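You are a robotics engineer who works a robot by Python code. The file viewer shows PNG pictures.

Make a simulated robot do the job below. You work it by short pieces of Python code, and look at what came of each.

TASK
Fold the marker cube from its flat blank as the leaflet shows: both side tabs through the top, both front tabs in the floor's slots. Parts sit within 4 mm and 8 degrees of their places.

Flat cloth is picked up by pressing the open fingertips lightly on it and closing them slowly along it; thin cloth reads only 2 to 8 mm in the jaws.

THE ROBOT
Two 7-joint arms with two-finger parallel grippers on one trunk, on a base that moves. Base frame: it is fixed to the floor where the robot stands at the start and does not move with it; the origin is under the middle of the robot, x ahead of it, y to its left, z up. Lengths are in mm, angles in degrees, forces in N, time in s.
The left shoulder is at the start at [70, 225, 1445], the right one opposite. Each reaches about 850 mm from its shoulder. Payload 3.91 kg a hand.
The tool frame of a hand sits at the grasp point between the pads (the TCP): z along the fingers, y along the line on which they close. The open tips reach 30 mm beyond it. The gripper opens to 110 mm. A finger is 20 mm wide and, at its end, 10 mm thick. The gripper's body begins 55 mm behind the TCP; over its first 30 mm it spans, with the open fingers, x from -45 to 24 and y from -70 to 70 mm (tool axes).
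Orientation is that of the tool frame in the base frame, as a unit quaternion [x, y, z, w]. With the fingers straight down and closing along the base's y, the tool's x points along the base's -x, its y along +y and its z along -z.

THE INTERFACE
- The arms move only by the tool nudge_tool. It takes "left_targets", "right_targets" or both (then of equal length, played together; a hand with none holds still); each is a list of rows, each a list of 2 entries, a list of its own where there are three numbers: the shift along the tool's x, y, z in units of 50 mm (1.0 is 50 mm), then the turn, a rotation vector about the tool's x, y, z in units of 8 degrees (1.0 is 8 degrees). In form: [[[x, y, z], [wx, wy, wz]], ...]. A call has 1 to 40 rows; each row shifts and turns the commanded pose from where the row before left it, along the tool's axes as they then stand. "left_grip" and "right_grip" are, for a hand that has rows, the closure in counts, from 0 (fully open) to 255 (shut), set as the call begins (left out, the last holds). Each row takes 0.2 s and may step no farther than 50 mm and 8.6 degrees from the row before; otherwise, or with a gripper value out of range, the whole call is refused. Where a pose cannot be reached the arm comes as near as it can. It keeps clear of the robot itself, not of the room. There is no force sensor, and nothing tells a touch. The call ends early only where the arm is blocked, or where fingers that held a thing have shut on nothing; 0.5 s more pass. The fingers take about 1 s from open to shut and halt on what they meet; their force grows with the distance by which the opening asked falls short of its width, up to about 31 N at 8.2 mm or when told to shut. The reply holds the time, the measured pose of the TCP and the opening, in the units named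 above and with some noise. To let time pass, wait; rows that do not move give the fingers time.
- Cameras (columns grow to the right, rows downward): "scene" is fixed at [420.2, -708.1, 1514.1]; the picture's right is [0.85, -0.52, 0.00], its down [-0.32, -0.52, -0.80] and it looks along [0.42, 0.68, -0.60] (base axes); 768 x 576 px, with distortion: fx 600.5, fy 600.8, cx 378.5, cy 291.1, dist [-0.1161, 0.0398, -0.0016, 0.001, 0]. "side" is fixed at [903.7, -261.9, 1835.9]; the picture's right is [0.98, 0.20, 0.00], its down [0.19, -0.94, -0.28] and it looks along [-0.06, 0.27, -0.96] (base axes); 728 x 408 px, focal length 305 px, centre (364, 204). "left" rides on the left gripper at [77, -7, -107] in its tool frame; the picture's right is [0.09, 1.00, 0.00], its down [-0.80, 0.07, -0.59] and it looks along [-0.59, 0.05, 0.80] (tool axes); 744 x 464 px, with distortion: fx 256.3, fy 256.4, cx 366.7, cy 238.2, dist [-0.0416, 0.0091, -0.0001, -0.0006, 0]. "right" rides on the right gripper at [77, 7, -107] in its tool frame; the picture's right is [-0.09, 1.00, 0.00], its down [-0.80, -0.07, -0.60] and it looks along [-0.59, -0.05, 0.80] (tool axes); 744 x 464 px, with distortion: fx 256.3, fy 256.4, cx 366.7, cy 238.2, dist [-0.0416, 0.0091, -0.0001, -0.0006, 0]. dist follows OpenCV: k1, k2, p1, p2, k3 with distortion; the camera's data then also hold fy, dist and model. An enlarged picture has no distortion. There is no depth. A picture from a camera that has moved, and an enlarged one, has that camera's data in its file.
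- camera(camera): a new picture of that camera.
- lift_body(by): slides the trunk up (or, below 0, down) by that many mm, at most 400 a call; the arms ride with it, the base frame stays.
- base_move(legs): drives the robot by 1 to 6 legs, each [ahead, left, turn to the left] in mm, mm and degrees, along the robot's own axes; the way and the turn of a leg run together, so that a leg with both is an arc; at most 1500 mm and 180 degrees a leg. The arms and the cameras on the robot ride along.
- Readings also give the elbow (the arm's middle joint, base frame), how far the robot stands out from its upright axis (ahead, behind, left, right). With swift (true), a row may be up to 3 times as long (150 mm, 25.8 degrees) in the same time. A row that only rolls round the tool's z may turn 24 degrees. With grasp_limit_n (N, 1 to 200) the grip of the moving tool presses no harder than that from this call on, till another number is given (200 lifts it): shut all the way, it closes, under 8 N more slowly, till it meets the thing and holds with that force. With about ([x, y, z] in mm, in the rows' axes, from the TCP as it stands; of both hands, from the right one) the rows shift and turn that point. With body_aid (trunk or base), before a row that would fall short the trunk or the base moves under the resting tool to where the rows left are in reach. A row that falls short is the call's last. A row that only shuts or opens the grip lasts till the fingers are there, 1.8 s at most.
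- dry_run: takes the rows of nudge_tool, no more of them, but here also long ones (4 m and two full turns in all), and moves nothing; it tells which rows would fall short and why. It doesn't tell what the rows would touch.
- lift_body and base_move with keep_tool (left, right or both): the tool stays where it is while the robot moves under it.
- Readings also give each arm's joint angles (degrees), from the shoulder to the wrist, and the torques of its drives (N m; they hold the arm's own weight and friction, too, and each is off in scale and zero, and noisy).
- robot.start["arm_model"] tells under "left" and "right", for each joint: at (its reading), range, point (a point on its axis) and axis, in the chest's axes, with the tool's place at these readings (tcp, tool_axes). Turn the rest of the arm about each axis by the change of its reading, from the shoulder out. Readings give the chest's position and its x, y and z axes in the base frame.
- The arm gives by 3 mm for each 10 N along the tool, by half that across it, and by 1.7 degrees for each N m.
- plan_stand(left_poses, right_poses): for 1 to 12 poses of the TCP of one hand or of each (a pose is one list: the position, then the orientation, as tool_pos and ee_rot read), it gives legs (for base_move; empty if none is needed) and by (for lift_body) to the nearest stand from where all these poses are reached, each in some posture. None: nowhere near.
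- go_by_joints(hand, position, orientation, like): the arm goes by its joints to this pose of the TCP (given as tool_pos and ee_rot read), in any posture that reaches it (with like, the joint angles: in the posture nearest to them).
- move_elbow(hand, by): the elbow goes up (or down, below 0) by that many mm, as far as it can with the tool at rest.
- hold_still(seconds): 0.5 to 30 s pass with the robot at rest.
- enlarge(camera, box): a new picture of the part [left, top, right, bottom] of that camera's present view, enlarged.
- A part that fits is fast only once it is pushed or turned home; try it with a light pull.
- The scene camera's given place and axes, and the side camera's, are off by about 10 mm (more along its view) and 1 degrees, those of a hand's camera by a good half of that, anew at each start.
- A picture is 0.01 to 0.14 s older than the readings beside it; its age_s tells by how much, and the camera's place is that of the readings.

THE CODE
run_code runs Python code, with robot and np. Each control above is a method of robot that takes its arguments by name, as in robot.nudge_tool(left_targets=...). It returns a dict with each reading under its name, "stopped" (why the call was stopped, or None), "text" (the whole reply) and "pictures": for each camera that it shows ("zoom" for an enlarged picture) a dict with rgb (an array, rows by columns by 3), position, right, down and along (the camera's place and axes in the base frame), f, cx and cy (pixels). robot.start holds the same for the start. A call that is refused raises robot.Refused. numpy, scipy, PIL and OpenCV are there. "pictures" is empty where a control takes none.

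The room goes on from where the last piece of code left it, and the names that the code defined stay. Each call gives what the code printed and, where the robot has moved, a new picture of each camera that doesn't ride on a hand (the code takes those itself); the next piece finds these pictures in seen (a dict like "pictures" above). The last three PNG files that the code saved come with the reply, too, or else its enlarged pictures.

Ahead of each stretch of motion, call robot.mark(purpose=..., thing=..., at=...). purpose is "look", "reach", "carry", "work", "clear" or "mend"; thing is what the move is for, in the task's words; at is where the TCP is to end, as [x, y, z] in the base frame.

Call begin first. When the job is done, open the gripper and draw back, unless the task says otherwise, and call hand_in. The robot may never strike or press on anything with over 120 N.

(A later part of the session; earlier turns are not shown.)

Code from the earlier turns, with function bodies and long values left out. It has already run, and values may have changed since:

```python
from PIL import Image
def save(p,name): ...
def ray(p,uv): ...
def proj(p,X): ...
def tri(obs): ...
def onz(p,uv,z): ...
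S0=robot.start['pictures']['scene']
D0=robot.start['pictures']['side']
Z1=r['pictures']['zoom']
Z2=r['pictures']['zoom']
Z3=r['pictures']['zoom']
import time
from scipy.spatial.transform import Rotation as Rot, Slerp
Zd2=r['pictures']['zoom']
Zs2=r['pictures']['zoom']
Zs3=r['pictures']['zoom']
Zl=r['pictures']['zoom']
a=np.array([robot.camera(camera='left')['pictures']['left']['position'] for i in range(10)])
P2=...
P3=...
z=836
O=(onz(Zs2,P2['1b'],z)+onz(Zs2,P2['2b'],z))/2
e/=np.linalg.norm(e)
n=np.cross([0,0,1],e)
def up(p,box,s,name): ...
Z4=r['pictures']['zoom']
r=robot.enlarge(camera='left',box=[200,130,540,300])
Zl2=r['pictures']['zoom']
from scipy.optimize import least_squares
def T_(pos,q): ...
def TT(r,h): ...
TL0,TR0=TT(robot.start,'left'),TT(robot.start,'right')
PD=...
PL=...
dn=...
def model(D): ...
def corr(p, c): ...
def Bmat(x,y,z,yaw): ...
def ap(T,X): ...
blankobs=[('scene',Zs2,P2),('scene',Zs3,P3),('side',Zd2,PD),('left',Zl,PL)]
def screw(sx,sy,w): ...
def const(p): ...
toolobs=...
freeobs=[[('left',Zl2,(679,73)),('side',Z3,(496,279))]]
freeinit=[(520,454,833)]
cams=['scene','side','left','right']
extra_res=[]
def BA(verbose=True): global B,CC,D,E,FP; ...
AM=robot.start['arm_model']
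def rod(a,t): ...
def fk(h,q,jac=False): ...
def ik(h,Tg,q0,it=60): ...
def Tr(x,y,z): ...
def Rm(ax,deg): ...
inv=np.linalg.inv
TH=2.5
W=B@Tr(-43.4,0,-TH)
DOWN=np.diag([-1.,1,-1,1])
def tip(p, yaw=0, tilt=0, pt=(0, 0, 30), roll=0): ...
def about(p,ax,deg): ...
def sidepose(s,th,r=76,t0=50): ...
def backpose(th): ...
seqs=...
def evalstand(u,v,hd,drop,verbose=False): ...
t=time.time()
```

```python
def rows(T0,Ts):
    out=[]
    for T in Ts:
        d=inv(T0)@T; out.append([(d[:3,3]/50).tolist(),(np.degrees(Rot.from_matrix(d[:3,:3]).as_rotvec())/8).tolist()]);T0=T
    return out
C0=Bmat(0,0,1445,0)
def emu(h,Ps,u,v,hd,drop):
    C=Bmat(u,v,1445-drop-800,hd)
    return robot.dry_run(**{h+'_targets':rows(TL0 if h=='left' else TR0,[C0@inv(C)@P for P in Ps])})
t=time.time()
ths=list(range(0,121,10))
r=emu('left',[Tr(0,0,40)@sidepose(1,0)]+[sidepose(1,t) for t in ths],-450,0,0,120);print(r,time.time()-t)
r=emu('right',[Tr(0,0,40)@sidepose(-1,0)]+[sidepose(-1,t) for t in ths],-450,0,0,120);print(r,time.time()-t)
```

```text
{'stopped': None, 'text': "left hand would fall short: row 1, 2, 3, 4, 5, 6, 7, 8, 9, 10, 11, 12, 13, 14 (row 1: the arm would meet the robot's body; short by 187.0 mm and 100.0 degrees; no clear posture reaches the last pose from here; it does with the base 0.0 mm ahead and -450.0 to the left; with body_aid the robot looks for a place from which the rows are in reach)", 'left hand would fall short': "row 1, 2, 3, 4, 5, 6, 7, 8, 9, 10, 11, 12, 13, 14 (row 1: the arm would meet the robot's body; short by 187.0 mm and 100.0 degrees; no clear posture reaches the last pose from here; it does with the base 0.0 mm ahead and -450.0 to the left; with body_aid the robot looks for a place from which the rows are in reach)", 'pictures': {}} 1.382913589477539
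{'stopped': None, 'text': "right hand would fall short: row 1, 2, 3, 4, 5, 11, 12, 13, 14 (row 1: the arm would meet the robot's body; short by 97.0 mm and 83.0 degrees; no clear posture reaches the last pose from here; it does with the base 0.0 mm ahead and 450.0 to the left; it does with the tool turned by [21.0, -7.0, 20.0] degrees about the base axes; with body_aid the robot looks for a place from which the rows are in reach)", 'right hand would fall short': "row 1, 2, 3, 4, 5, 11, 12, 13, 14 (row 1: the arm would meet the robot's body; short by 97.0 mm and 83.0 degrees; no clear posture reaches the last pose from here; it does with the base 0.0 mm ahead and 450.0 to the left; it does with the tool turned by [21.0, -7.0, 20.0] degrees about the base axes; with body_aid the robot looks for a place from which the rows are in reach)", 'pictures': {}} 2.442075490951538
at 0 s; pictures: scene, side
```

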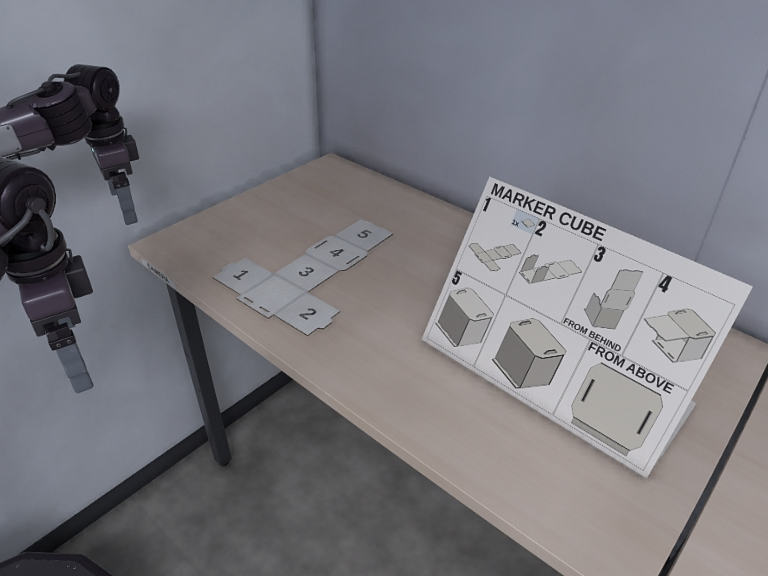

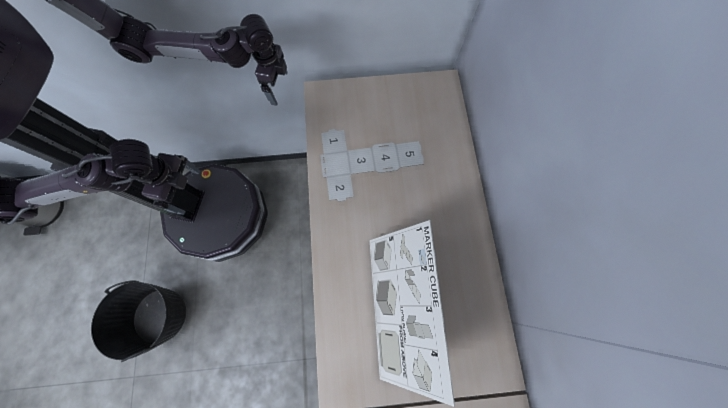

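```python
def dry(h,T0,Ts):
    r=robot.dry_run(**{h+'_targets':rows(T0,Ts)});return r['text']
for h,T0 in(('left',TL0),('right',TR0)):
    for s in(1,-1):
        print(h,s,dry(h,T0,[T0@Rm('z',s*15*i) for i in range(1,11)])[:200])
def sols(h,Tg,n=40,seed=0):
    rg=np.random.default_rng(seed);out=[]
    lo,hi=AM[h]['rng'].T
    for i in range(n):
        q0=np.array([rg.uniform(-20,80),rg.uniform(-10,90),rg.uniform(-70,70),rg.uniform(30,120),rg.uniform(-70,70),rg.uniform(-110,0),rg.uniform(-120,120)])
        q,e,mg,pts=ik(h,Tg,q0,30)
        if e<1: out.append((q,mg,pts))
    return sorted(out,key=lambda o:o[2][3][1])
C=Bmat(-450,0,645-120,0)
for th in(0,30,50,70,90,110):
    o=sols('left',inv(C)@sidepose(1,th));print(th,len(o))
    for q,mg,pts in o[::max(1,len(o)//6)]: print('  ',q.round(0),ap(C,pts[3]).round(0))
```

```text
left 1 every row is in reach
left -1 left hand would fall short: row 1, 2, 3, 4, 5, 6, 7, 8, 9, 10 (row 1: the arm would meet the robot's body; short by 0.0 mm and 16.0 degrees; another posture of the arm reaches the last pose; with body
right 1 every row is in reach
right -1 right hand would fall short: row 1, 2, 3, 4, 5, 6, 7, 8, 9, 10 (row 1: the arm would meet the robot's body; short by 0.0 mm and 14.0 degrees; another posture of the arm reaches the last pose; with bod
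0 36
   [  23.  -20.   34.   66.   68. -108.   -2.] [-257.  134.  268.]
   [  23.  -19.   33.   65.   70. -109.   -4.] [-256.  135.  268.]
   [  23.  -19.   33.   65.   70. -109.   -4.] [-256.  135.  268.]
   [  23.  -19.   33.   65.   70. -109.   -4.] [-256.  136.  268.]
   [ 19.  25. -17.  61. -80.  -9. 169.] [-275.  345.  273.]
   [  44.   46.  -80.   73.  -41.   26. -161.] [-225.  425.  369.]
30 29
   [  3. -22.  14.  95. -21. -97.  98.] [-351.  116.  247.]
   [  1. -19.   5.  95.  10. -97.  75.] [-356.  130.  241.]
   [  2. -17.   1.  94.  28. -97.  62.] [-351.  139.  239.]
   [  3. -16.  -1.  94.  33. -98.  59.] [-349.  141.  239.]
   [  5. -14.  -5.  91.  50. -99.  46.] [-337.  151.  238.]
   [   7.  -13.   -7.   89.   59. -100.   39.] [-329.  157.  238.]
   [   7.  -12.   -7.   89.   63. -100.   37.] [-326.  159.  238.]
   [  48.   40.  -70.   88.  -66.  -14. -146.] [-199.  402.  370.]
50 31
   [  13.  -20.   10.   83.  -82. -112.  166.] [-302.  123.  255.]
   [   5.   -4.  -16.   95.  -14. -101.  119.] [-337.  197.  230.]
   [   6.   -0.  -24.   95.   12. -101.  101.] [-331.  214.  230.]
   [   9.    2.  -29.   94.   28. -102.   90.] [-322.  223.  232.]
   [  13.    4.  -36.   91.   50. -104.   76.] [-302.  232.  236.]
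   [  15.    5.  -39.   89.   58. -105.   70.] [-293.  235.  239.]
   [  70.   25.  -96.   85.  -74.  -16. -121.] [-121.  332.  430.]
70 28
   [  90.   -6. -130.   74.  -71.    8. -100.] [-88. 176. 516.]
   [  18.    1.  -38.   85.  -12. -111.  137.] [-275.  217.  246.]
   [  19.    3.  -42.   85.   -3. -111.  131.] [-270.  224.  247.]
   [  20.    4.  -45.   85.    5. -111.  125.] [-265.  230.  250.]
   [  21.    4.  -46.   85.    9. -111.  122.] [-263.  232.  251.]
   [  22.    5.  -50.   84.   17. -111.  117.] [-257.  236.  253.]
   [  24.    6.  -53.   83.   25. -112.  111.] [-250.  239.  257.]
90 0
110 0
at 0 s; pictures: scene, side
```

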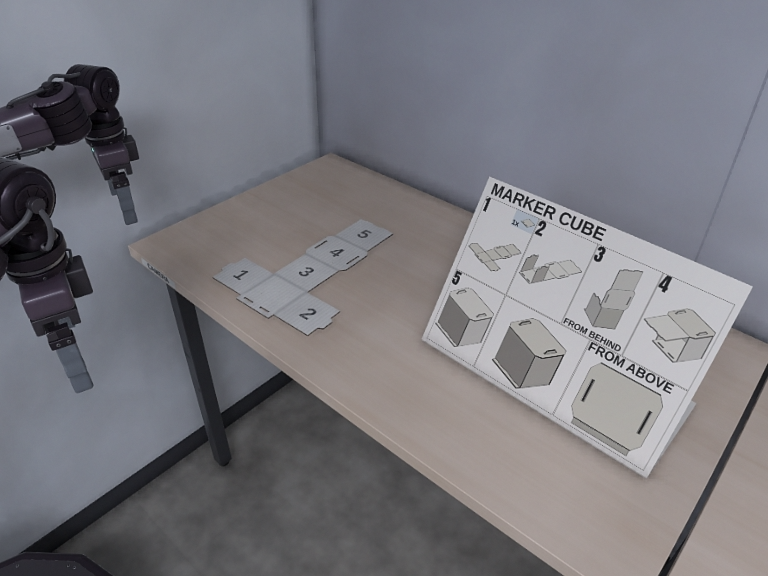

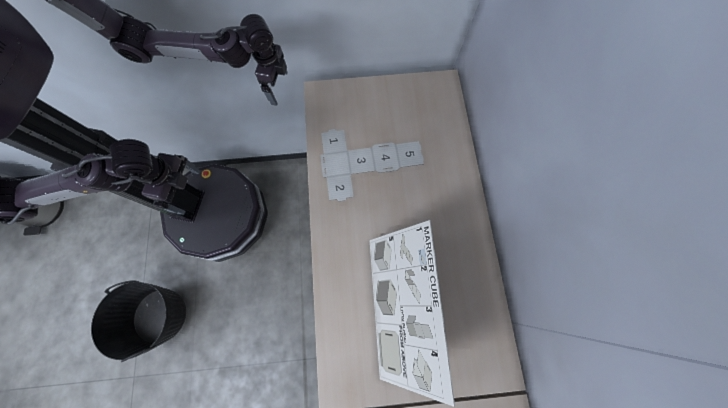

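```python
def cp(p,c): return corr(p,CC[c])
Wi=inv(W)
print('wall', [ap(Wi,onz(cp(Z4,'side'),uv,0)) for uv in[(700,193),(420,216)]])
print('wall corner',ap(Wi,tri([(cp(S0,'scene'),(330,153)),(cp(D0,'side'),(457,69))])[0]))
print('table edge',[ap(Wi,onz(cp(Zd2,'side'),uv,800.5)) for uv in[(52.5,0),(71,407)]])
print('leaflet',[ap(Wi,tri([(cp(S0,'scene'),a),(cp(D0,'side'),b)])[0]).round(0) for a,b in [((490,177),(430,220)),((422,339),(369,239)),((647,477),(379,378))]])
def camhit(q): return abs(q[6])<40 and q[5]<-78
def best(h,Tg,C,sign=None,n=14):
    o=sols(h,Tg,n)
    o=[x for x in o if not camhit(x[0]) and ap(C,x[2])[:,1].max()<340 and (sign is None or x[0][6]*sign>-30)]
    return max(o,key=lambda x:x[1]) if o else None
def lp(p,tau,cs,pt=(0,0,30)):  # closing along u, wrist leans tau toward +v, camera on the cs*v side
    return tip(p,-90*cs,tau*cs,pt)
def pinch(s,th,t0,cs,r=76): return about((0,45*s,1.25),'x',s*th)@lp((0,s*(45+r),0),t0*s,cs,pt=(10*s*cs,0,30))
def Lposes(cs): return [pinch(1,0,40,cs),pinch(1,30,40,cs),pinch(1,58,40,cs),lp((0,20,70),20,cs),pinch(-1,0,15,cs),pinch(-1,55,15,cs),lp((0,-130,50),-10,cs),backpose(0),backpose(30),lp((170,35,45),55,cs),lp((50,30,150),55,cs),lp((0,10,95),55,cs)]
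t=time.time()
for st in [(-460,-10,-19.4,0),(-460,-10,-19.4,80),(-400,-30,-19.4,0),(-400,-30,-19.4,80),(-420,-90,-19.4,40),(-420,-90,-5,40)]:
    C=Bmat(st[0],st[1],645-st[3],st[2])
    for cs in(1,-1):
        print(st,cs,[(int(b[1]) if b else None) for b in [best('left',inv(C)@P,C,-cs) for P in Lposes(cs)]])
    print('   R',[(int(b[1]) if b else None) for b in [best('right',inv(C)@P,C) for P in [tip((-20,0,3),0,60),tip((-20,0,3),0,75),tip((-45,0,45),0,70),tip((-125,0,100),0,45)]]])
print(time.time()-t)
```

```text
wall [array([-600.5 ,  448.24, -800.49]), array([-909.92,  465.76, -800.49])]
wall corner [530.42 343.89  -2.88]
table edge [array([-96.21, 189.86,   0.01]), array([-113.74, -143.27,    0.01])]
leaflet [array([ 228., -307.,  263.]), array([  76., -293.,    4.]), array([  42., -713.,    7.])]
(-460, -10, -19.4, 0) 1 [23, 28, 23, 31, 15, 46, 19, 18, 22, None, 17, 22]
(-460, -10, -19.4, 0) -1 [17, 23, 23, 19, 14, 19, 17, 28, 52, None, 2, 8]
   R [None, None, 7, 29]
(-460, -10, -19.4, 80) 1 [4, 14, 10, 8, 18, 38, 17, 14, 18, 33, None, None]
(-460, -10, -19.4, 80) -1 [4, 14, 10, 8, 19, 3, 17, 31, 52, 23, None, None]
   R [19, 9, 22, 27]
(-400, -30, -19.4, 0) 1 [22, 26, 23, 22, 22, 49, 19, 17, 34, 26, 17, 21]
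(-400, -30, -19.4, 0) -1 [16, 23, 23, 16, 20, 17, 20, 34, 50, 23, None, 7]
   R [5, None, 9, 25]
(-400, -30, -19.4, 80) 1 [1, 12, 11, 7, 18, 23, 14, None, 19, 57, None, None]
(-400, -30, -19.4, 80) -1 [4, 9, 10, 1, 18, 1, 14, 23, 44, 11, None, None]
   R [20, 11, 21, 24]
(-420, -90, -19.4, 40) 1 [20, 19, 20, 19, 26, 45, 20, 18, 25, 32, 21, 21]
(-420, -90, -19.4, 40) -1 [12, 6, 20, None, 26, 5, 20, 35, 50, 25, None, 2]
   R [1, None, 1, 17]
(-420, -90, -5, 40) 1 [18, 27, 19, 22, 18, 47, 19, 21, 17, None, 18, 19]
(-420, -90, -5, 40) -1 [11, 18, 19, 3, 19, 7, 19, 28, 57, None, None, 2]
   R [7, None, 7, 19]
15.567351341247559
at 0 s; pictures: none, as the robot has not moved
```

```python
def tl(T,obs): 
    X,e=tri(obs);return ap(inv(T),X).round(1),round(float(e[0]),1)
z1,z2,z3,z4=cp(Z1,'scene'),cp(Z2,'scene'),cp(Z3,'side'),cp(Z4,'side')
print('black bottom',tl(TR0,[(z2,(428,132)),(z4,(325,345))]),tl(TL0,[(z1,(433,233)),(z3,(421,254))]))
print('black top',tl(TL0,[(z1,(400,123)),(z3,(408,226))]))
print('purple bottom',tl(TL0,[(z1,(388,246)),(z3,(372,280))]),tl(TL0,[(z1,(260,272)),(z3,(315,270))]))
print('purple top',tl(TL0,[(z1,(375,192)),(z3,(364,259))]),tl(TL0,[(z1,(240,214)),(z3,(303,248))]))
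print('rail',tl(TL0,[(z1,(402,299)),(z3,(378,297))]),tl(TL0,[(z1,(277,326)),(z3,(323,287))]))
def onplane(p,uv,T,ax,val):
    o,d=ray(p,uv);Ti=inv(T);o=ap(Ti,o);d=Ti[:3,:3]@d;return o+d*(val-o[ax])/d[ax]
for uv in[(250,369),(356,335),(268,368),(356,340),(300,430),(380,400),(320,480),(400,452),(345,535),(427,510)]: print(uv,onplane(z2,uv,TR0,1,-68))
r=robot.enlarge(camera='left',box=[440,185,600,320]); Zf=r['pictures']['zoom'];save(Zf,'a.png')
r=robot.enlarge(camera='left',box=[90,165,290,310]); Zg=r['pictures']['zoom'];save(Zg,'b.png')
```

```text
black bottom (array([-44.2, -15.4, -61.8]), 0.2) (array([-44.5, -14.5, -60.6]), 0.1)
black top (array([ -45.3,  -22.7, -105.4]), 4.3)
purple bottom (array([-22.7, -55.9, -77.7]), 0.3) (array([ 21.4, -55.5, -78.1]), 0.7)
purple top (array([-23.1, -54.8, -98.6]), 0.2) (array([  22.2,  -55.3, -100.7]), 0.3)
rail (array([-21.8, -55.9, -57.1]), 0.5) (array([ 21.9, -55. , -57. ]), 0.2)
(250, 369) [ 14.02 -68.   -43.15]
(356, 335) [-11.46 -68.   -42.84]
(268, 368) [ 10.22 -68.   -41.62]
(356, 340) [-11.   -68.   -41.26]
(300, 430) [  9.52 -68.   -18.49]
(380, 400) [-10.64 -68.   -19.33]
(320, 480) [ 10.2 -68.    0.3]
(400, 452) [-10.14 -68.     0.36]
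(345, 535) [ 10.3  -68.    22.15]
(427, 510) [-10.63 -68.    23.83]
at 0 s; pictures: a.png, b.png
```

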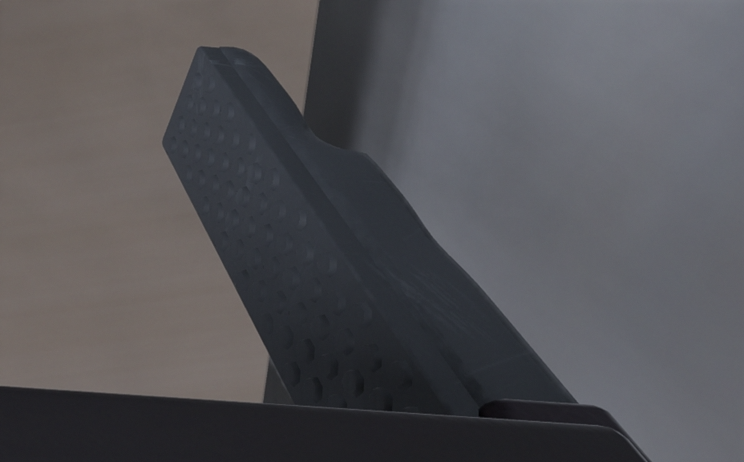

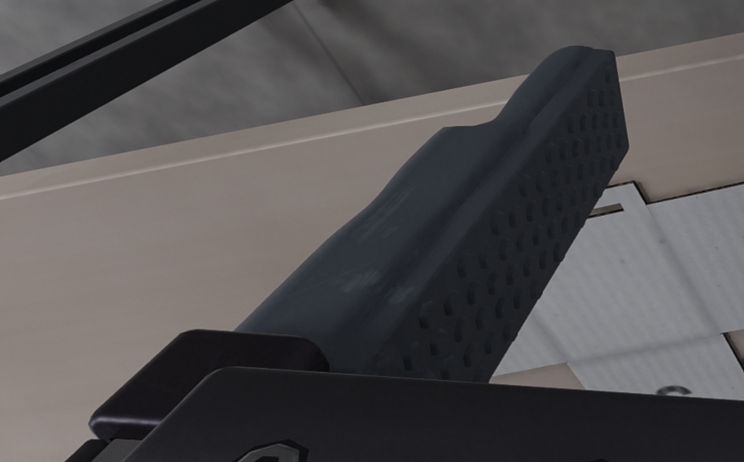

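```python
def bestq(h,Tg,C,sign,seeds):
    b=None
    for q0 in seeds:
        q,e,mg,pts=ik(h,Tg,q0,28)
        if e<1 and not camhit(q) and ap(C,pts)[:,1].max()<345 and (sign is None or q[6]*sign>-30):
            mg=min(mg,q[3]-20)
            if b is None or mg>b[1]: b=(q,mg,pts)
            if mg>16: break
    return b
sdL=[[20,5,-10,60,j5,j6,j7] for j5,j6,j7 in[(-60,-40,-10),(0,-80,-70),(50,-70,-130),(45,-80,-50)]]+[[35,30,-60,60,-50,-40,0],[35,-15,25,60,-60,-50,-20]]
sdR=[[10,-10,-30,70,-30,0,0],[10,10,-10,60,-30,-10,10]]
LP=Lposes(1)[:9]+[tip((170,35,45),-75,55),tip((50,30,150),-80,55),tip((0,10,95),-80,50)]
RP=[tip((-20,0,3),0,65,(10,0,30)),tip((-20,0,3),20,65,(10,0,30)),tip((-45,0,55),0,70),tip((-125,0,100),0,45)]
t=time.time()
for u in(-390,-430):
  for v in(0,-50):
    for hd in(-8,-19):
      for drop in(30,70):
        C=Bmat(u,v,645-drop,hd)
        print((u,v,hd,drop),[(int(b[1]) if b else None) for b in [bestq('left',inv(C)@P,C,-1,sdL) for P in LP]],[(int(b[1]) if b else None) for b in [bestq('right',inv(C)@P,C,None,sdR) for P in RP]])
print(time.time()-t)
```

```text
(-390, 0, -8, 30) [17, 21, 16, 15, 7, 24, 10, 14, 22, 21, None, 20] [12, 21, 14, 21]
(-390, 0, -8, 70) [None, 12, 10, 3, 10, 18, 11, 9, 26, 17, None, 19] [14, 22, 16, 22]
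(-390, 0, -19, 30) [15, 16, 17, 15, 16, 25, 18, 19, 24, 20, None, 22] [11, 20, 14, 21]
(-390, 0, -19, 70) [None, 8, 10, 3, 19, 20, 16, 11, 30, 18, None, 21] [14, 22, 16, 22]
(-390, -50, -8, 30) [16, 19, 18, 23, 16, 20, 17, 17, 24, 18, 19, 19] [7, 17, 9, 16]
(-390, -50, -8, 70) [None, 13, 12, 7, 18, 16, 17, 10, 29, 29, None, 19] [10, 19, 12, 16]
(-390, -50, -19, 30) [18, 16, 19, 16, 23, 22, 22, 21, 26, 17, 20, 21] [5, 15, 9, 16]
(-390, -50, -19, 70) [18, 8, 13, 5, 19, 19, 15, 12, 32, 17, None, 21] [9, 18, 11, 16]
(-430, 0, -8, 30) [15, 20, 18, 20, 4, 23, 7, 12, 21, 8, 17, 19] [11, 20, 13, 18]
(-430, 0, -8, 70) [2, 12, 11, 3, 7, 17, 8, 14, 24, 17, None, 18] [14, 21, 15, 19]
(-430, 0, -19, 30) [18, 18, 17, 13, 14, 23, 16, 19, 24, 16, 18, 21] [9, 18, 12, 19]
(-430, 0, -19, 70) [1, 11, 11, 4, 17, 18, 18, 12, 29, 17, None, 20] [12, 20, 14, 19]
(-430, -50, -8, 30) [14, 21, 19, 21, 13, 18, 15, 16, 24, 13, 18, 18] [6, 16, 9, 15]
(-430, -50, -8, 70) [15, 13, 13, 7, 15, 27, 16, 12, 27, 14, None, 18] [10, 18, 11, 15]
(-430, -50, -19, 30) [17, 14, 19, 28, 21, 20, 22, 21, 26, 20, 20, 20] [1, 13, 7, 15]
(-430, -50, -19, 70) [18, 11, 13, 7, 21, 17, 16, 14, 31, 33, None, 20] [7, 16, 10, 15]
4.777982950210571
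at 0 s; pictures: none, as the robot has not moved
```

```python
def interp(A,Bm,s):
    T=np.eye(4);T[:3,3]=A[:3,3]*(1-s)+Bm[:3,3]*s
    T[:3,:3]=A[:3,:3]@Rot.from_rotvec(s*Rot.from_matrix(A[:3,:3].T@Bm[:3,:3]).as_rotvec()).as_matrix();return T
def emu2(Ls,Rs,ahead=327,left=0,drop=0):
    M=Tr(-ahead,-left,drop)@W
    Rs=Rs+[Rs[-1]]*(len(Ls)-len(Rs));Ls=Ls+[Ls[-1]]*(len(Rs)-len(Ls))
    r=robot.dry_run(left_targets=rows(TL0,[M@P for P in Ls]),right_targets=rows(TR0,[M@P for P in Rs]));return r['text'][:420]
Hp=tip((-20,0,2.5),20,62,(10,0,30))
up_=lambda T,z:Tr(0,0,z)@T
A1=[up_(pinch(1,0,40,1),40)]+[pinch(1,t,40,1) for t in(0,15,30,45,58)]+[lp((0,135,100),10,1),lp((0,130,55),20,1),lp((0,80,75),20,1),lp((0,25,70),20,1),lp((0,70,125),10,1),up_(pinch(-1,0,15,1),120)]+[pinch(-1,t,15,1) for t in(0,20,40,55)]+[lp((0,-140,110),10,1),lp((0,-130,50),-10,1),lp((0,-25,70),-10,1),lp((0,-80,120),0,1),up_(backpose(0),60),backpose(0),backpose(30)]
A2=[up_(backpose(0),60),backpose(0),backpose(30),lp((110,100,100),30,1),tip((150,80,30),-75,50),tip((150,35,45),-75,55),tip((50,30,150),-80,55),tip((0,10,95),-80,50)]
for drop in(0,30):
    print(drop,emu2(A1,[up_(Hp,40),Hp],drop=drop)); print(emu2(A2,[up_(Hp,40),Hp],drop=drop))
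```

```text
0 left hand would fall short: row 1, 2, 3, 4, 5, 7, 11 (row 1: the arm would meet the robot's body; short by 154.0 mm and 57.0 degrees; another posture of the arm reaches the last pose; with body_aid the robot looks for a place from which the rows are in reach)
every row is in reach
30 left hand would fall short: row 1, 2, 3, 4, 7, 8, 9, 10, 13 (row 1: the arm would meet the robot's body; short by 139.0 mm and 56.0 degrees; another posture of the arm reaches the last pose; with body_aid the robot looks for a place from which the rows are in reach)
every row is in reach
at 0 s; pictures: scene, side
```

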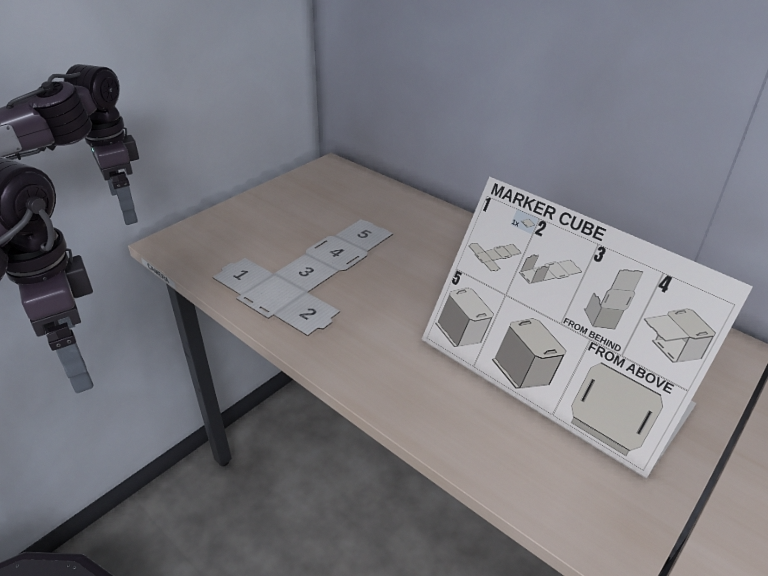

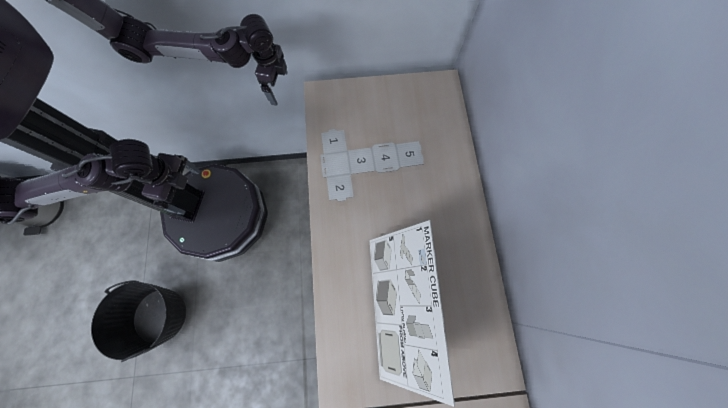

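```python
def fw(T,deg): # lean the wrist toward the robot about the fingertip
    return about(ap(T,(0,0,30)),'y',-deg)@T
for drop in(0,30):
  for t0 in(25,35,45):
    pre=[fw(lp((40,115,110),0,1),25),fw(up_(pinch(1,0,t0,1),50),15),up_(pinch(1,0,t0,1),20)]
    print(drop,t0,emu2(pre+[pinch(1,t,t0,1) for t in range(0,91,10)],[up_(Hp,40),Hp],drop=drop)[:170])
```

```text
0 25 left hand would fall short: row 10 (row 10: the arm would meet the robot's body; short by 6.0 mm and 4.0 degrees; no clear posture reaches the last pose from here; it doe
0 35 left hand would fall short: row 11 (row 11: the arm would meet the robot's body; short by 16.0 mm and 10.0 degrees; another posture of the arm reaches the last pose; with
0 45 left hand would fall short: row 11 (row 11: the arm would meet the robot's body; short by 8.0 mm and 5.0 degrees; another posture of the arm reaches the last pose; with b
30 25 left hand would fall short: row 2, 12, 13 (row 2: the arm would meet the robot's body; short by 47.0 mm and 18.0 degrees; no clear posture reaches the last pose from here
30 35 left hand would fall short: row 2, 13 (row 2: the arm would meet the robot's body; short by 54.0 mm and 29.0 degrees; no clear posture reaches the last pose from here; it
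30 45 left hand would fall short: row 2 (row 2: the arm would meet the robot's body; short by 59.0 mm and 39.0 degrees; the last pose is in reach with the trunk moved by -100.0
at 0 s; pictures: scene, side
```

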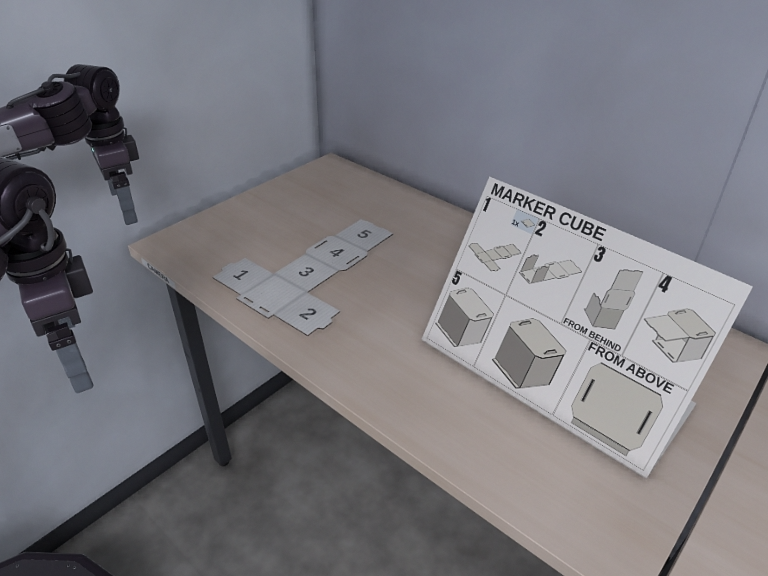

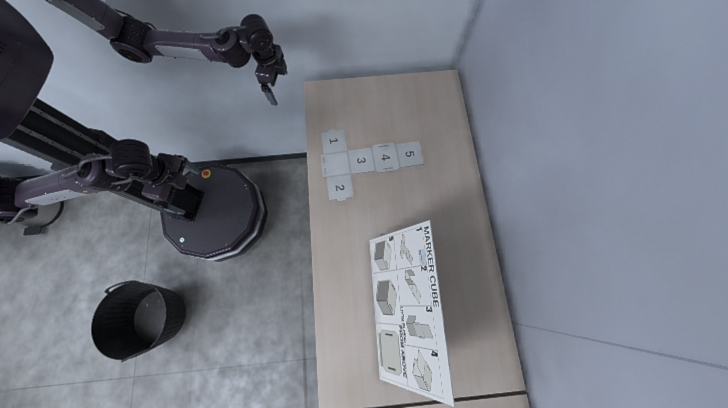

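```python
def planA(t0=40,th=60):
    pre=[fw(lp((40,115,110),0,1),25),fw(up_(pinch(1,0,t0,1),50),15),up_(pinch(1,0,t0,1),20)]
    a=pre+[pinch(1,t,t0,1) for t in np.linspace(0,th,9)]  #..12
    a+=[lp((0,135,100),0,1),lp((0,130,55),15,1),lp((0,80,75),15,1),lp((0,25,70),15,1),lp((0,70,125),10,1),up_(pinch(-1,0,20,1),120)] #..18
    a+=[pinch(-1,t,20,1) for t in np.linspace(0,57,7)] #..25
    a+=[lp((0,-140,110),10,1),lp((0,-130,50),-10,1),lp((0,-25,70),-10,1),lp((0,-80,120),0,1),up_(backpose(0),60),backpose(0),backpose(30)]
    return a
for ah,lf in[(327,0),(300,0),(270,0),(327,-40),(300,-40),(345,-70)]:
    print(ah,lf,emu2(planA(),[up_(Hp,40),Hp],ah,lf)[:200]);print('   ',emu2(A2,[up_(Hp,40),Hp],ah,lf)[:200])
```

```text
327 0 left hand would fall short: row 17, 19 (row 17: the arm would meet the robot's body; short by 45.0 mm and 3.0 degrees; another posture of the arm reaches the last pose; with body_aid the robot looks f
    every row is in reach
300 0 left hand would fall short: row 17, 19 (row 17: the arm would meet the robot's body; short by 39.0 mm and 2.0 degrees; another posture of the arm reaches the last pose; with body_aid the robot looks f
    left hand would fall short: row 1 (row 1: the arm would meet the robot's body; short by 7.0 mm and 1.0 degrees; another posture of the arm reaches the last pose; with body_aid the robot looks for a pl
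270 0 left hand would fall short: row 2, 19 (row 2: the arm would meet the robot's body; short by 46.0 mm and 28.0 degrees; another posture of the arm reaches the last pose; with body_aid the robot looks fo
    every row is in reach
327 -40 right hand would fall short: row 2, 3, 4, 5, 6, 7, 8, 9, 10, 11, 12, 13, 14, 15, 16, 17, 18, 19, 20, 21, 22, 23, 24, 25, 26, 27, 28, 29, 30, 31, 32 (row 2: the arm would meet the robot's body; short b
    left hand would fall short: row 3 (row 3: the arm would meet the robot's body; short by 30.0 mm and 22.0 degrees; another posture of the arm reaches the last pose; with body_aid the robot looks for a 
300 -40 left hand would fall short: row 17, 19 (row 17: the arm would meet the robot's body; short by 47.0 mm and 3.0 degrees; another posture of the arm reaches the last pose; with body_aid the robot looks f
    left hand would fall short: row 3 (row 3: the arm would meet the robot's body; short by 34.0 mm and 25.0 degrees; another posture of the arm reaches the last pose; with body_aid the robot looks for a 
345 -70 left hand would fall short: row 2 (row 2: the arm would meet the robot's body; short by 68.0 mm and 40.0 degrees; another posture of the arm reaches the last pose; with body_aid the robot looks for a 
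    left hand would fall short: row 3 (row 3: the arm would meet the robot's body; short by 37.0 mm and 27.0 degrees; another posture of the arm reaches the last pose; with body_aid the robot looks for a
at 0 s; pictures: scene, side
```

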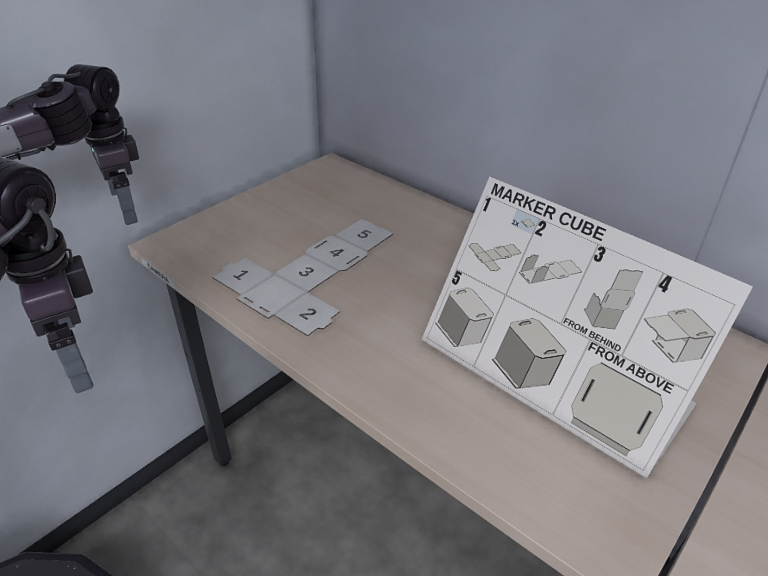

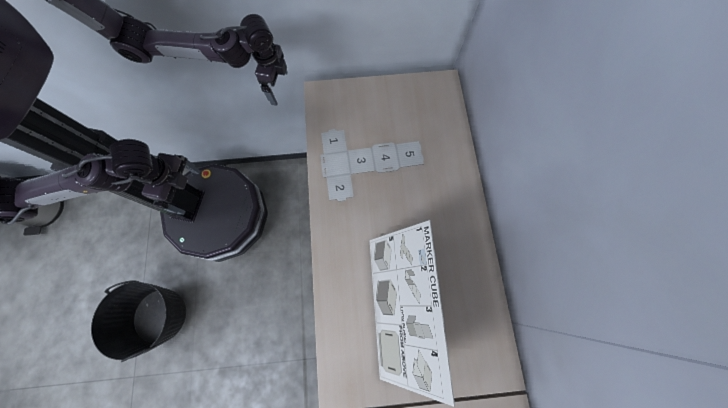

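```python
def planA(t0=40,th=60,t2=20):
    pre=[fw(lp((40,115,110),0,1),25),fw(up_(pinch(1,0,t0,1),50),15),up_(pinch(1,0,t0,1),20)]
    a=pre+[pinch(1,t,t0,1) for t in np.linspace(0,th,9)]  #..12
    a+=[fw(p,12) for p in [lp((0,135,100),0,1),lp((0,130,55),10,1),lp((0,80,75),10,1),lp((0,25,70),10,1),lp((0,60,120),5,1),lp((0,-110,110),0,1)]] #..18
    a+=[pinch(-1,t,t2,1) for t in np.linspace(0,t2+38,7)] #..25
    a+=[lp((0,-140,110),10,1),lp((0,-130,55),0,1),lp((0,-25,70),0,1),lp((0,-80,120),0,1),up_(backpose(0),60),backpose(0),backpose(30)]
    return a
for ah,lf in[(320,0),(320,15)]:
  for t2 in(10,20):
    for Hq in (tip((-20,0,2.5),20,62,(10,0,30)),tip((-20,0,2.5),10,62,(10,0,30))):
        print(ah,lf,t2,emu2(planA(t2=t2),[up_(Hq,40),Hq],ah,lf)[:230])
```

```text
320 0 10 every row is in reach
320 0 10 right hand would fall short: row 2, 3, 4, 5, 6, 7, 8, 9, 10, 11, 12, 13, 14, 15, 16, 17, 18, 19, 20, 21, 22, 23, 24, 25, 26, 27, 28, 29, 30, 31, 32 (row 2: the arm would meet the robot's body; short by 6.0 mm and 0.0 degrees; the 
320 0 20 every row is in reach
320 0 20 right hand would fall short: row 2, 3, 4, 5, 6, 7, 8, 9, 10, 11, 12, 13, 14, 15, 16, 17, 18, 19, 20, 21, 22, 23, 24, 25, 26, 27, 28, 29, 30, 31, 32 (row 2: the arm would meet the robot's body; short by 6.0 mm and 0.0 degrees; the 
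320 15 10 every row is in reach
320 15 10 every row is in reach
320 15 20 every row is in reach
320 15 20 every row is in reach
at 0 s; pictures: scene, side
```

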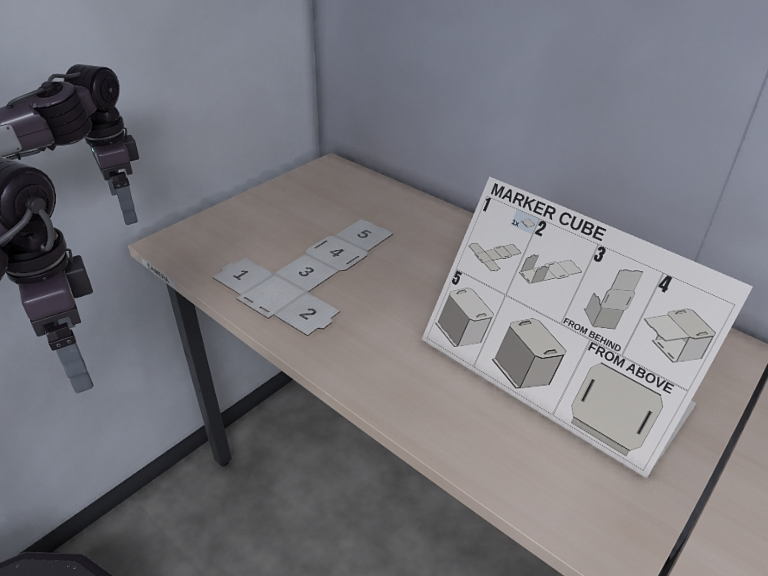

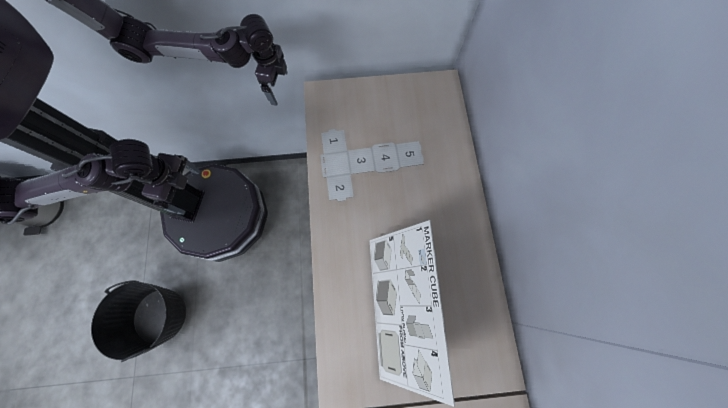

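```python
robot.mark(purpose='reach',thing='flat blank of the marker cube',at=[826,330,1010])
r=robot.base_move(legs=[[320,15,0]]);print(r['text']);last=r
TL1,TR1=TT(r,'left'),TT(r,'right')
L1=robot.camera(camera='left')['pictures']['left'];save(L1,'a.png')
R1=robot.camera(camera='right')['pictures']['right'];save(R1,'b.png')
```

```text
clock: 3.2
left_tool_pos: [828.9, 332.7, 1010.9]
left_ee_rot: [-0.002, 1.0, -0.002, -0.001]
left_width: 110.2
left_joint angles: [13.5, 7.2, 0.1, 85.9, 37.2, -101.8, -38.4]
left_joint torques: [11.07, 4.52, 0.05, 7.66, -0.14, -0.28, -0.28]
left_elbow: [480.0, 279.3, 1162.5]
right_tool_pos: [691.2, -69.9, 1048.9]
right_ee_rot: [-0.001, 1.0, -0.002, -0.001]
right_width: 110.0
right_joint angles: [-9.3, -0.2, -20.7, 117.0, -11.1, -108.6, 31.0]
right_joint torques: [6.37, -2.52, -0.89, 8.7, -0.07, -0.01, 0.02]
right_elbow: [367.0, -201.0, 1144.6]
trunk travel left (down, up): [-940.0, 0.0]
robot x, y, heading: [326.2, 16.9, -0.0]
stands out: [557.0, 265.0, 385.0, 283.0]
chest position: [329.9, 16.8, 1445.7]
chest axes: [[1.0, 0.0033, -0.0033], [-0.0033, 1.0, -0.0008], [0.0033, 0.0008, 1.0]]
at 3 s; pictures: scene, side, a.png, b.png
```

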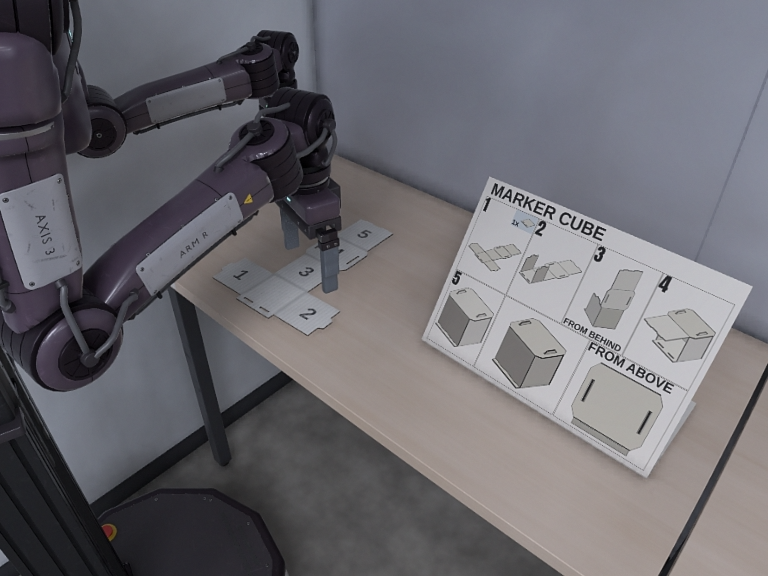

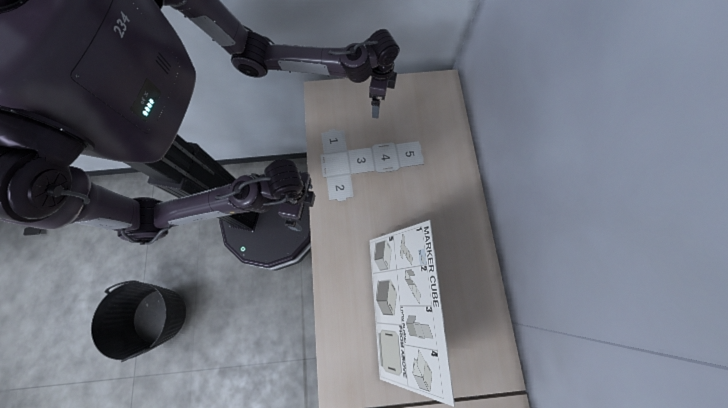

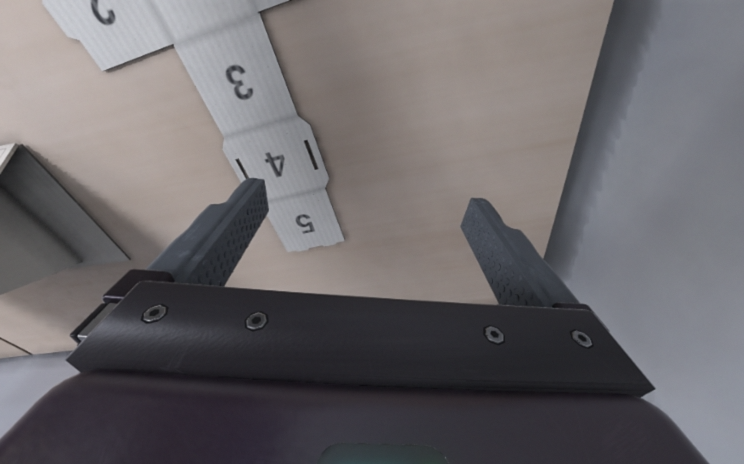

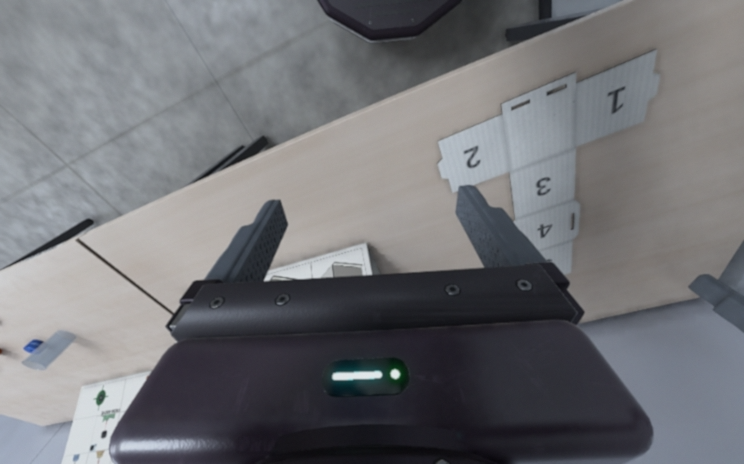

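```python
def zoom(c,box): return robot.enlarge(camera=c,box=[int(b) for b in box])['pictures']['zoom']
Y1=zoom('scene',[245,195,385,300]);save(Y1,'a.png')
Y2=zoom('side',[320,60,442,128]);save(Y2,'b.png')
Y3=zoom('right',[420,40,690,240]);save(Y3,'c.png')
m=model(D)
print('pred screws',proj(cp(Y1,'scene'),[ap(TR1,screw(s,-1,110)(E)) for s in(1,-1)]),proj(cp(Y2,'side'),[ap(TL1,screw(s,-1,110)(E)) for s in(1,-1)]))
print('pred pad',proj(cp(Y1,'scene'),ap(TR1,[(10,55,30),(-10,55,30)])))
print({k:proj(cp(L1,'left'),ap(B,(*m[k],0)))[0].round(1) for k in['2br','2b','1b','5l','5r','4b','4c']})
```

```text
pred screws [[449.74 281.18]
 [491.85 267.62]] [[316.38 262.87]
 [338.59 266.58]]
pred pad [[230.68 308.55]
 [297.79 287.35]]
{'2br': array([100.9,  72.2]), '2b': array([172. ,  44.5]), '1b': array([257.5,  12.1]), '5l': array([344.8, 241. ]), '5r': array([288. , 252.3]), '4b': array([309.9, 125. ]), '4c': array([329.3, 178.8])}
at 3 s; pictures: a.png, b.png, c.png
```

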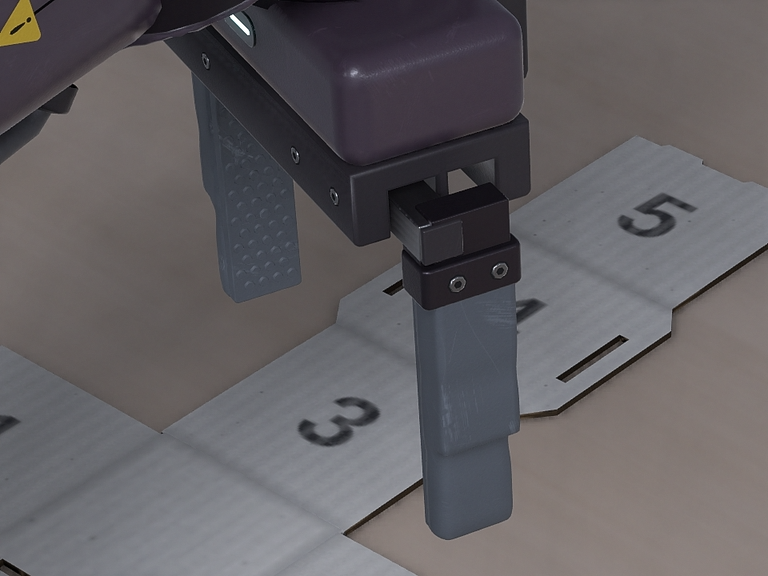

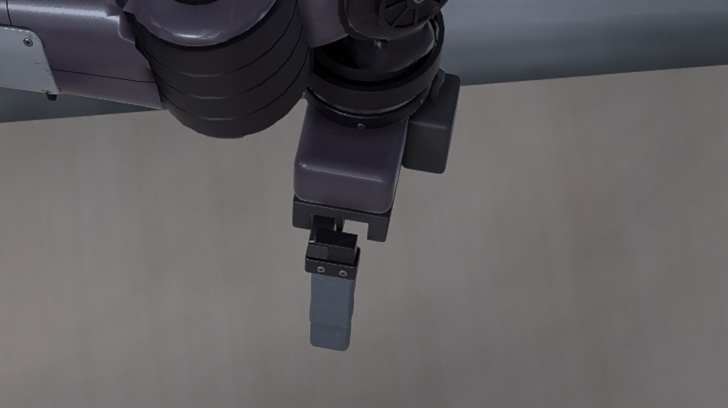

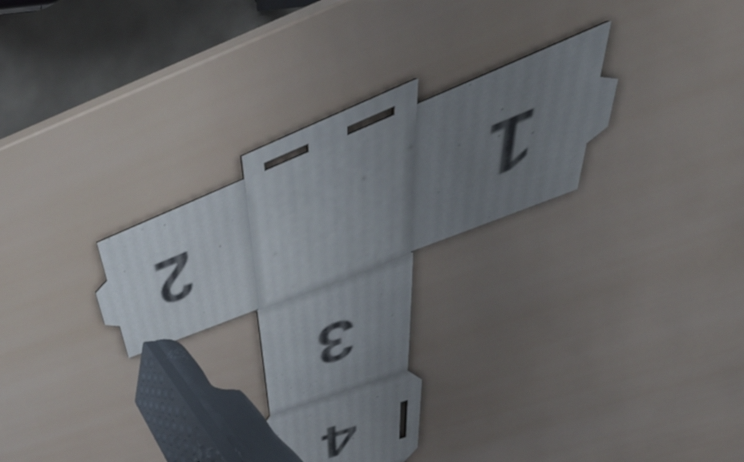

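```python
from scipy.interpolate import PchipInterpolator
toolobs[:]=[o for o in toolobs if o[1] is not Zl2]
toolobs+=[('left',Zf,TL0,const((10,55,30)),(198,45),3),('left',Zf,TL0,const((-10,55,30)),(161,141),3),('left',Zg,TL0,const((10,-55,30)),(614,50),3),('left',Zg,TL0,const((-10,-55,30)),(630,149),3),
('scene',Y1,TR1,screw(1,-1,110),(457.5,284.5),2),('scene',Y1,TR1,screw(-1,-1,110),(500,270.5),2),('scene',Y1,TR1,const((10,55,30)),(235,304),3),('scene',Y1,TR1,const((-10,55,30)),(301,283),3),
('side',Y2,TL1,screw(1,-1,110),(320.5,269.5),1.5),('side',Y2,TL1,screw(-1,-1,110),(343,273),1.5),('side',Y2,TL1,const((0,-63,30)),(329,348),3),
('right',Y3,TR1,const((10,55,30)),(144,342),2),('right',Y3,TR1,const((-10,55,30)),(134,402),2),('right',R1,TR1,const((10,-55,30)),(280,199),1.5),('right',R1,TR1,const((-10,-55,30)),(287,224),1.5)]
blankobs+=[('right',Y3,{'1fl':(611,21),'1ta':(602,76),'1tb':(618,79),'1tc':(609,127),'1td':(587,143),'1bl':(578,189),'1b':(412,252),'2b':(257,310),'2br':(128,357),'2fr':(97,242),'2f':(243,180),'ffr':(242,155),'ffl':(417,79),'1f':(417,103),'4a':(408,371),'4b':(421,379)}),
('left',L1,{'2br':(102,70),'2b':(173,43.5),'1b':(259,12),'5l':(344,240),'5r':(287,251)})]
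s=BA();W=B@Tr(-43.4,0,-TH);Wi=inv(W)
cmd={'left':TL1.copy(),'right':TR1.copy()}
def curve(T0,Ts,n=None,v=35,w=6.5,ease=True):
    K=[T0]+list(Ts)
    d=[max(np.linalg.norm(b[:3,3]-a[:3,3])/v,np.degrees(Rot.from_matrix(a[:3,:3].T@b[:3,:3]).magnitude())/w,1e-3) for a,b in zip(K,K[1:])]
    s=np.r_[0,np.cumsum(d)]
    if n is None: return max(1,int(np.ceil(s[-1]*(1.3 if ease else 1))))
    Q=[Rot.from_matrix(k[:3,:3]).as_quat() for k in K]
    for i in range(1,len(Q)):
        if Q[i]@Q[i-1]<0:Q[i]=-Q[i]
    f=PchipInterpolator(s,np.hstack([[ap(k,(0,0,30)) for k in K],Q]))
    t=np.arange(1,n+1)/n
    if ease: t=0.5*t+0.5*(3*t*t-2*t**3)
    return [T_(x[:3],x[3:]/np.linalg.norm(x[3:]))@Tr(0,0,-30) for x in f(t*s[-1])]
log=[]
def report(r):
    print('t',r['clock'],'stopped',r['stopped'],'trunk',r['trunk travel left (down, up)'])
    for h in('left','right'):
        T=TT(r,h);e=Wi[:3,:3]@(ap(T,(0,0,30))-ap(cmd[h],(0,0,30)))
        print(h,'tip',ap(Wi@T,(0,0,30)).round(1),'err',e.round(1),'rot',np.degrees(Wi[:3,:3]@Rot.from_matrix(T[:3,:3]@cmd[h][:3,:3].T).as_rotvec()).round(1),'w',r[h+'_width'],'q',np.round(r[h+'_joint angles']),'tq',r[h+'_joint torques'],'elb',ap(Wi,r[h+'_elbow']).round(0))
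def go(L=None,R=None,lg=None,rg=None,v=35,w=6.5,ease=True,lim=None,mark=None,test=False,pad=0,raw=False,quiet=False):
    global last
    P={h:[W@p for p in ps] for h,ps in(('left',L),('right',R)) if ps is not None}
    if not raw:
        n=max(curve(cmd[h],P[h],None,v,w,ease) for h in P)
        P={h:curve(cmd[h],P[h],n,v,w,ease) for h in P}
    P={h:P[h]+[P[h][-1]]*pad for h in P}
    kw={h+'_targets':rows(cmd[h],P[h]) for h in P}
    t=robot.dry_run(**kw)['text']
    if test: print(len(list(P.values())[0]),t[:300]);return P
    if 'every row' not in t: raise RuntimeError(t)
    if mark: robot.mark(purpose=mark[0],thing=mark[1],at=P[mark[2] if len(mark)>2 else list(P)[0]][-1][:3,3].round(1).tolist())
    if lg is not None: kw['left_grip']=int(lg)
    if rg is not None: kw['right_grip']=int(rg)
    if lim: kw['grasp_limit_n']=lim
    r=robot.nudge_tool(**kw);last=r
    for h in P: cmd[h]=P[h][-1]
    log.append((r,{h:cmd[h].copy() for h in cmd}))
    if r['stopped']:
        print(r['text'])
        raise RuntimeError('stopped')
    if not quiet: report(r)
    return r
def cur(h): return Wi@cmd[h]
Hp=tip((-18,3,2.5),18,62,(10,0,30))
Lw=[fw(lp((40,115,110),0,1),25),fw(up_(pinch(1,0,40,1),50),15),up_(pinch(1,0,40,1),18)]
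Rw=[tip((-60,-70,110),18,45),up_(Hp,18)]
P=go(Lw,Rw,test=True)
for a,b in zip(P['left'],P['right']): print(ap(Wi@a,(0,0,30)).round(0),ap(Wi@a,(77,0,-107)).round(0),ap(Wi@b,(0,0,30)).round(0),ap(Wi@b,(77,0,-107)).round(0))
```

```text
rms 0.7931410203896633 max 3.1700338179729215 220 314
{'scene': array([-9.45, -3.48, -2.9 , -1.11,  0.33, -0.46]), 'side': array([-7.43, -9.65,  8.2 , -0.18,  0.27,  0.39]), 'left': array([-1.76, -0.06, 16.6 , -0.44, -0.28, -0.21]), 'right': array([-3.28,  1.66, -6.6 ,  0.15,  0.22, -0.05])}
blank [755.21 178.13 802.2   19.49] +- [0.43 0.45 0.56 0.05]
{'w': 45.8, 'sf': 86.2, 'sh': 132.9, 'th': 141.8, 'tb': 17.0, 'tt': 12.0, 'ff': 99.1, 's0': 90.2, 's1': 85.9, 'sa': 34.1, 'sb': 9.9, 'a': 91.5, 'b': 103.7, 'c': 170.1, 'd': 181.4, 'w4': 56.1, 'e': 269.4, 't0': 118.4, 't1': 155.4, 'to': 47.1, 'ti': 42.7}
[  5.49  17.35 -48.91] [[509.06 484.5  796.88]]
27 every row is in reach
[159. 121. 179.] [ 86. 147. 316.] [-100. -210.  218.] [-176. -186.  353.]
[152. 120. 177.] [ 80. 147. 314.] [ -99. -206.  216.] [-180. -185.  350.]
[145. 120. 174.] [ 72. 147. 311.] [ -99. -202.  214.] [-185. -184.  345.]
[137. 120. 171.] [ 64. 148. 307.] [ -98. -197.  212.] [-189. -183.  339.]
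[128. 119. 167.] [ 56. 150. 303.] [ -97. -192.  208.] [-194. -182.  332.]
[119. 119. 163.] [ 48. 153. 298.] [ -96. -185.  204.] [-198. -181.  324.]
[110. 118. 158.] [ 40. 157. 293.] [ -95. -178.  200.] [-202. -179.  315.]
[101. 118. 153.] [ 32. 161. 288.] [ -93. -171.  194.] [-205. -177.  304.]
[ 91. 117. 148.] [ 25. 165. 282.] [ -91. -163.  188.] [-208. -174.  293.]
[ 82. 117. 142.] [ 18. 170. 275.] [ -88. -154.  182.] [-209. -171.  280.]
[ 73. 117. 136.] [ 11. 175. 268.] [ -86. -145.  174.] [-211. -167.  267.]
[ 64. 116. 130.] [  4. 179. 261.] [ -83. -136.  167.] [-211. -162.  253.]
[ 56. 116. 123.] [ -3. 184. 253.] [ -79. -126.  158.] [-211. -157.  238.]
[ 48. 115. 117.] [-10. 188. 244.] [ -76. -116.  150.] [-211. -151.  222.]
[ 40. 115. 110.] [-18. 192. 234.] [ -72. -105.  141.] [-210. -144.  207.]
[ 33. 115. 103.] [-25. 199. 223.] [-69. -95. 132.] [-208. -137.  191.]
[ 25. 114.  97.] [-29. 211. 209.] [-65. -84. 122.] [-207. -129.  174.]
[ 18. 114.  90.] [-31. 224. 191.] [-61. -74. 113.] [-205. -120.  158.]
[ 11. 114.  83.] [-30. 237. 172.] [-57. -64. 104.] [-202. -111.  143.]
[  6. 114.  76.] [-27. 247. 152.] [-52. -54.  94.] [-199. -102.  126.]
[  2. 113.  69.] [-23. 254. 134.] [-47. -44.  84.] [-194.  -93.  109.]
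[  0. 113.  61.] [-18. 259. 118.] [-40. -34.  73.] [-188.  -84.   92.]
[ -0. 113.  54.] [-13. 261. 106.] [-34. -25.  63.] [-182.  -75.   77.]
[ -0. 113.  46.] [ -9. 262.  97.] [-28. -16.  53.] [-177.  -66.   62.]
[ -0. 113.  38.] [ -5. 261.  90.] [-22.  -8.  44.] [-172.  -58.   48.]
[ -0. 113.  31.] [ -3. 261.  85.] [-18.  -1.  36.] [-167.  -51.   36.]
[ -0. 113.  24.] [ -0. 260.  80.] [-14.   4.  29.] [-163.  -44.   26.]
at 3 s; pictures: scene, side
```

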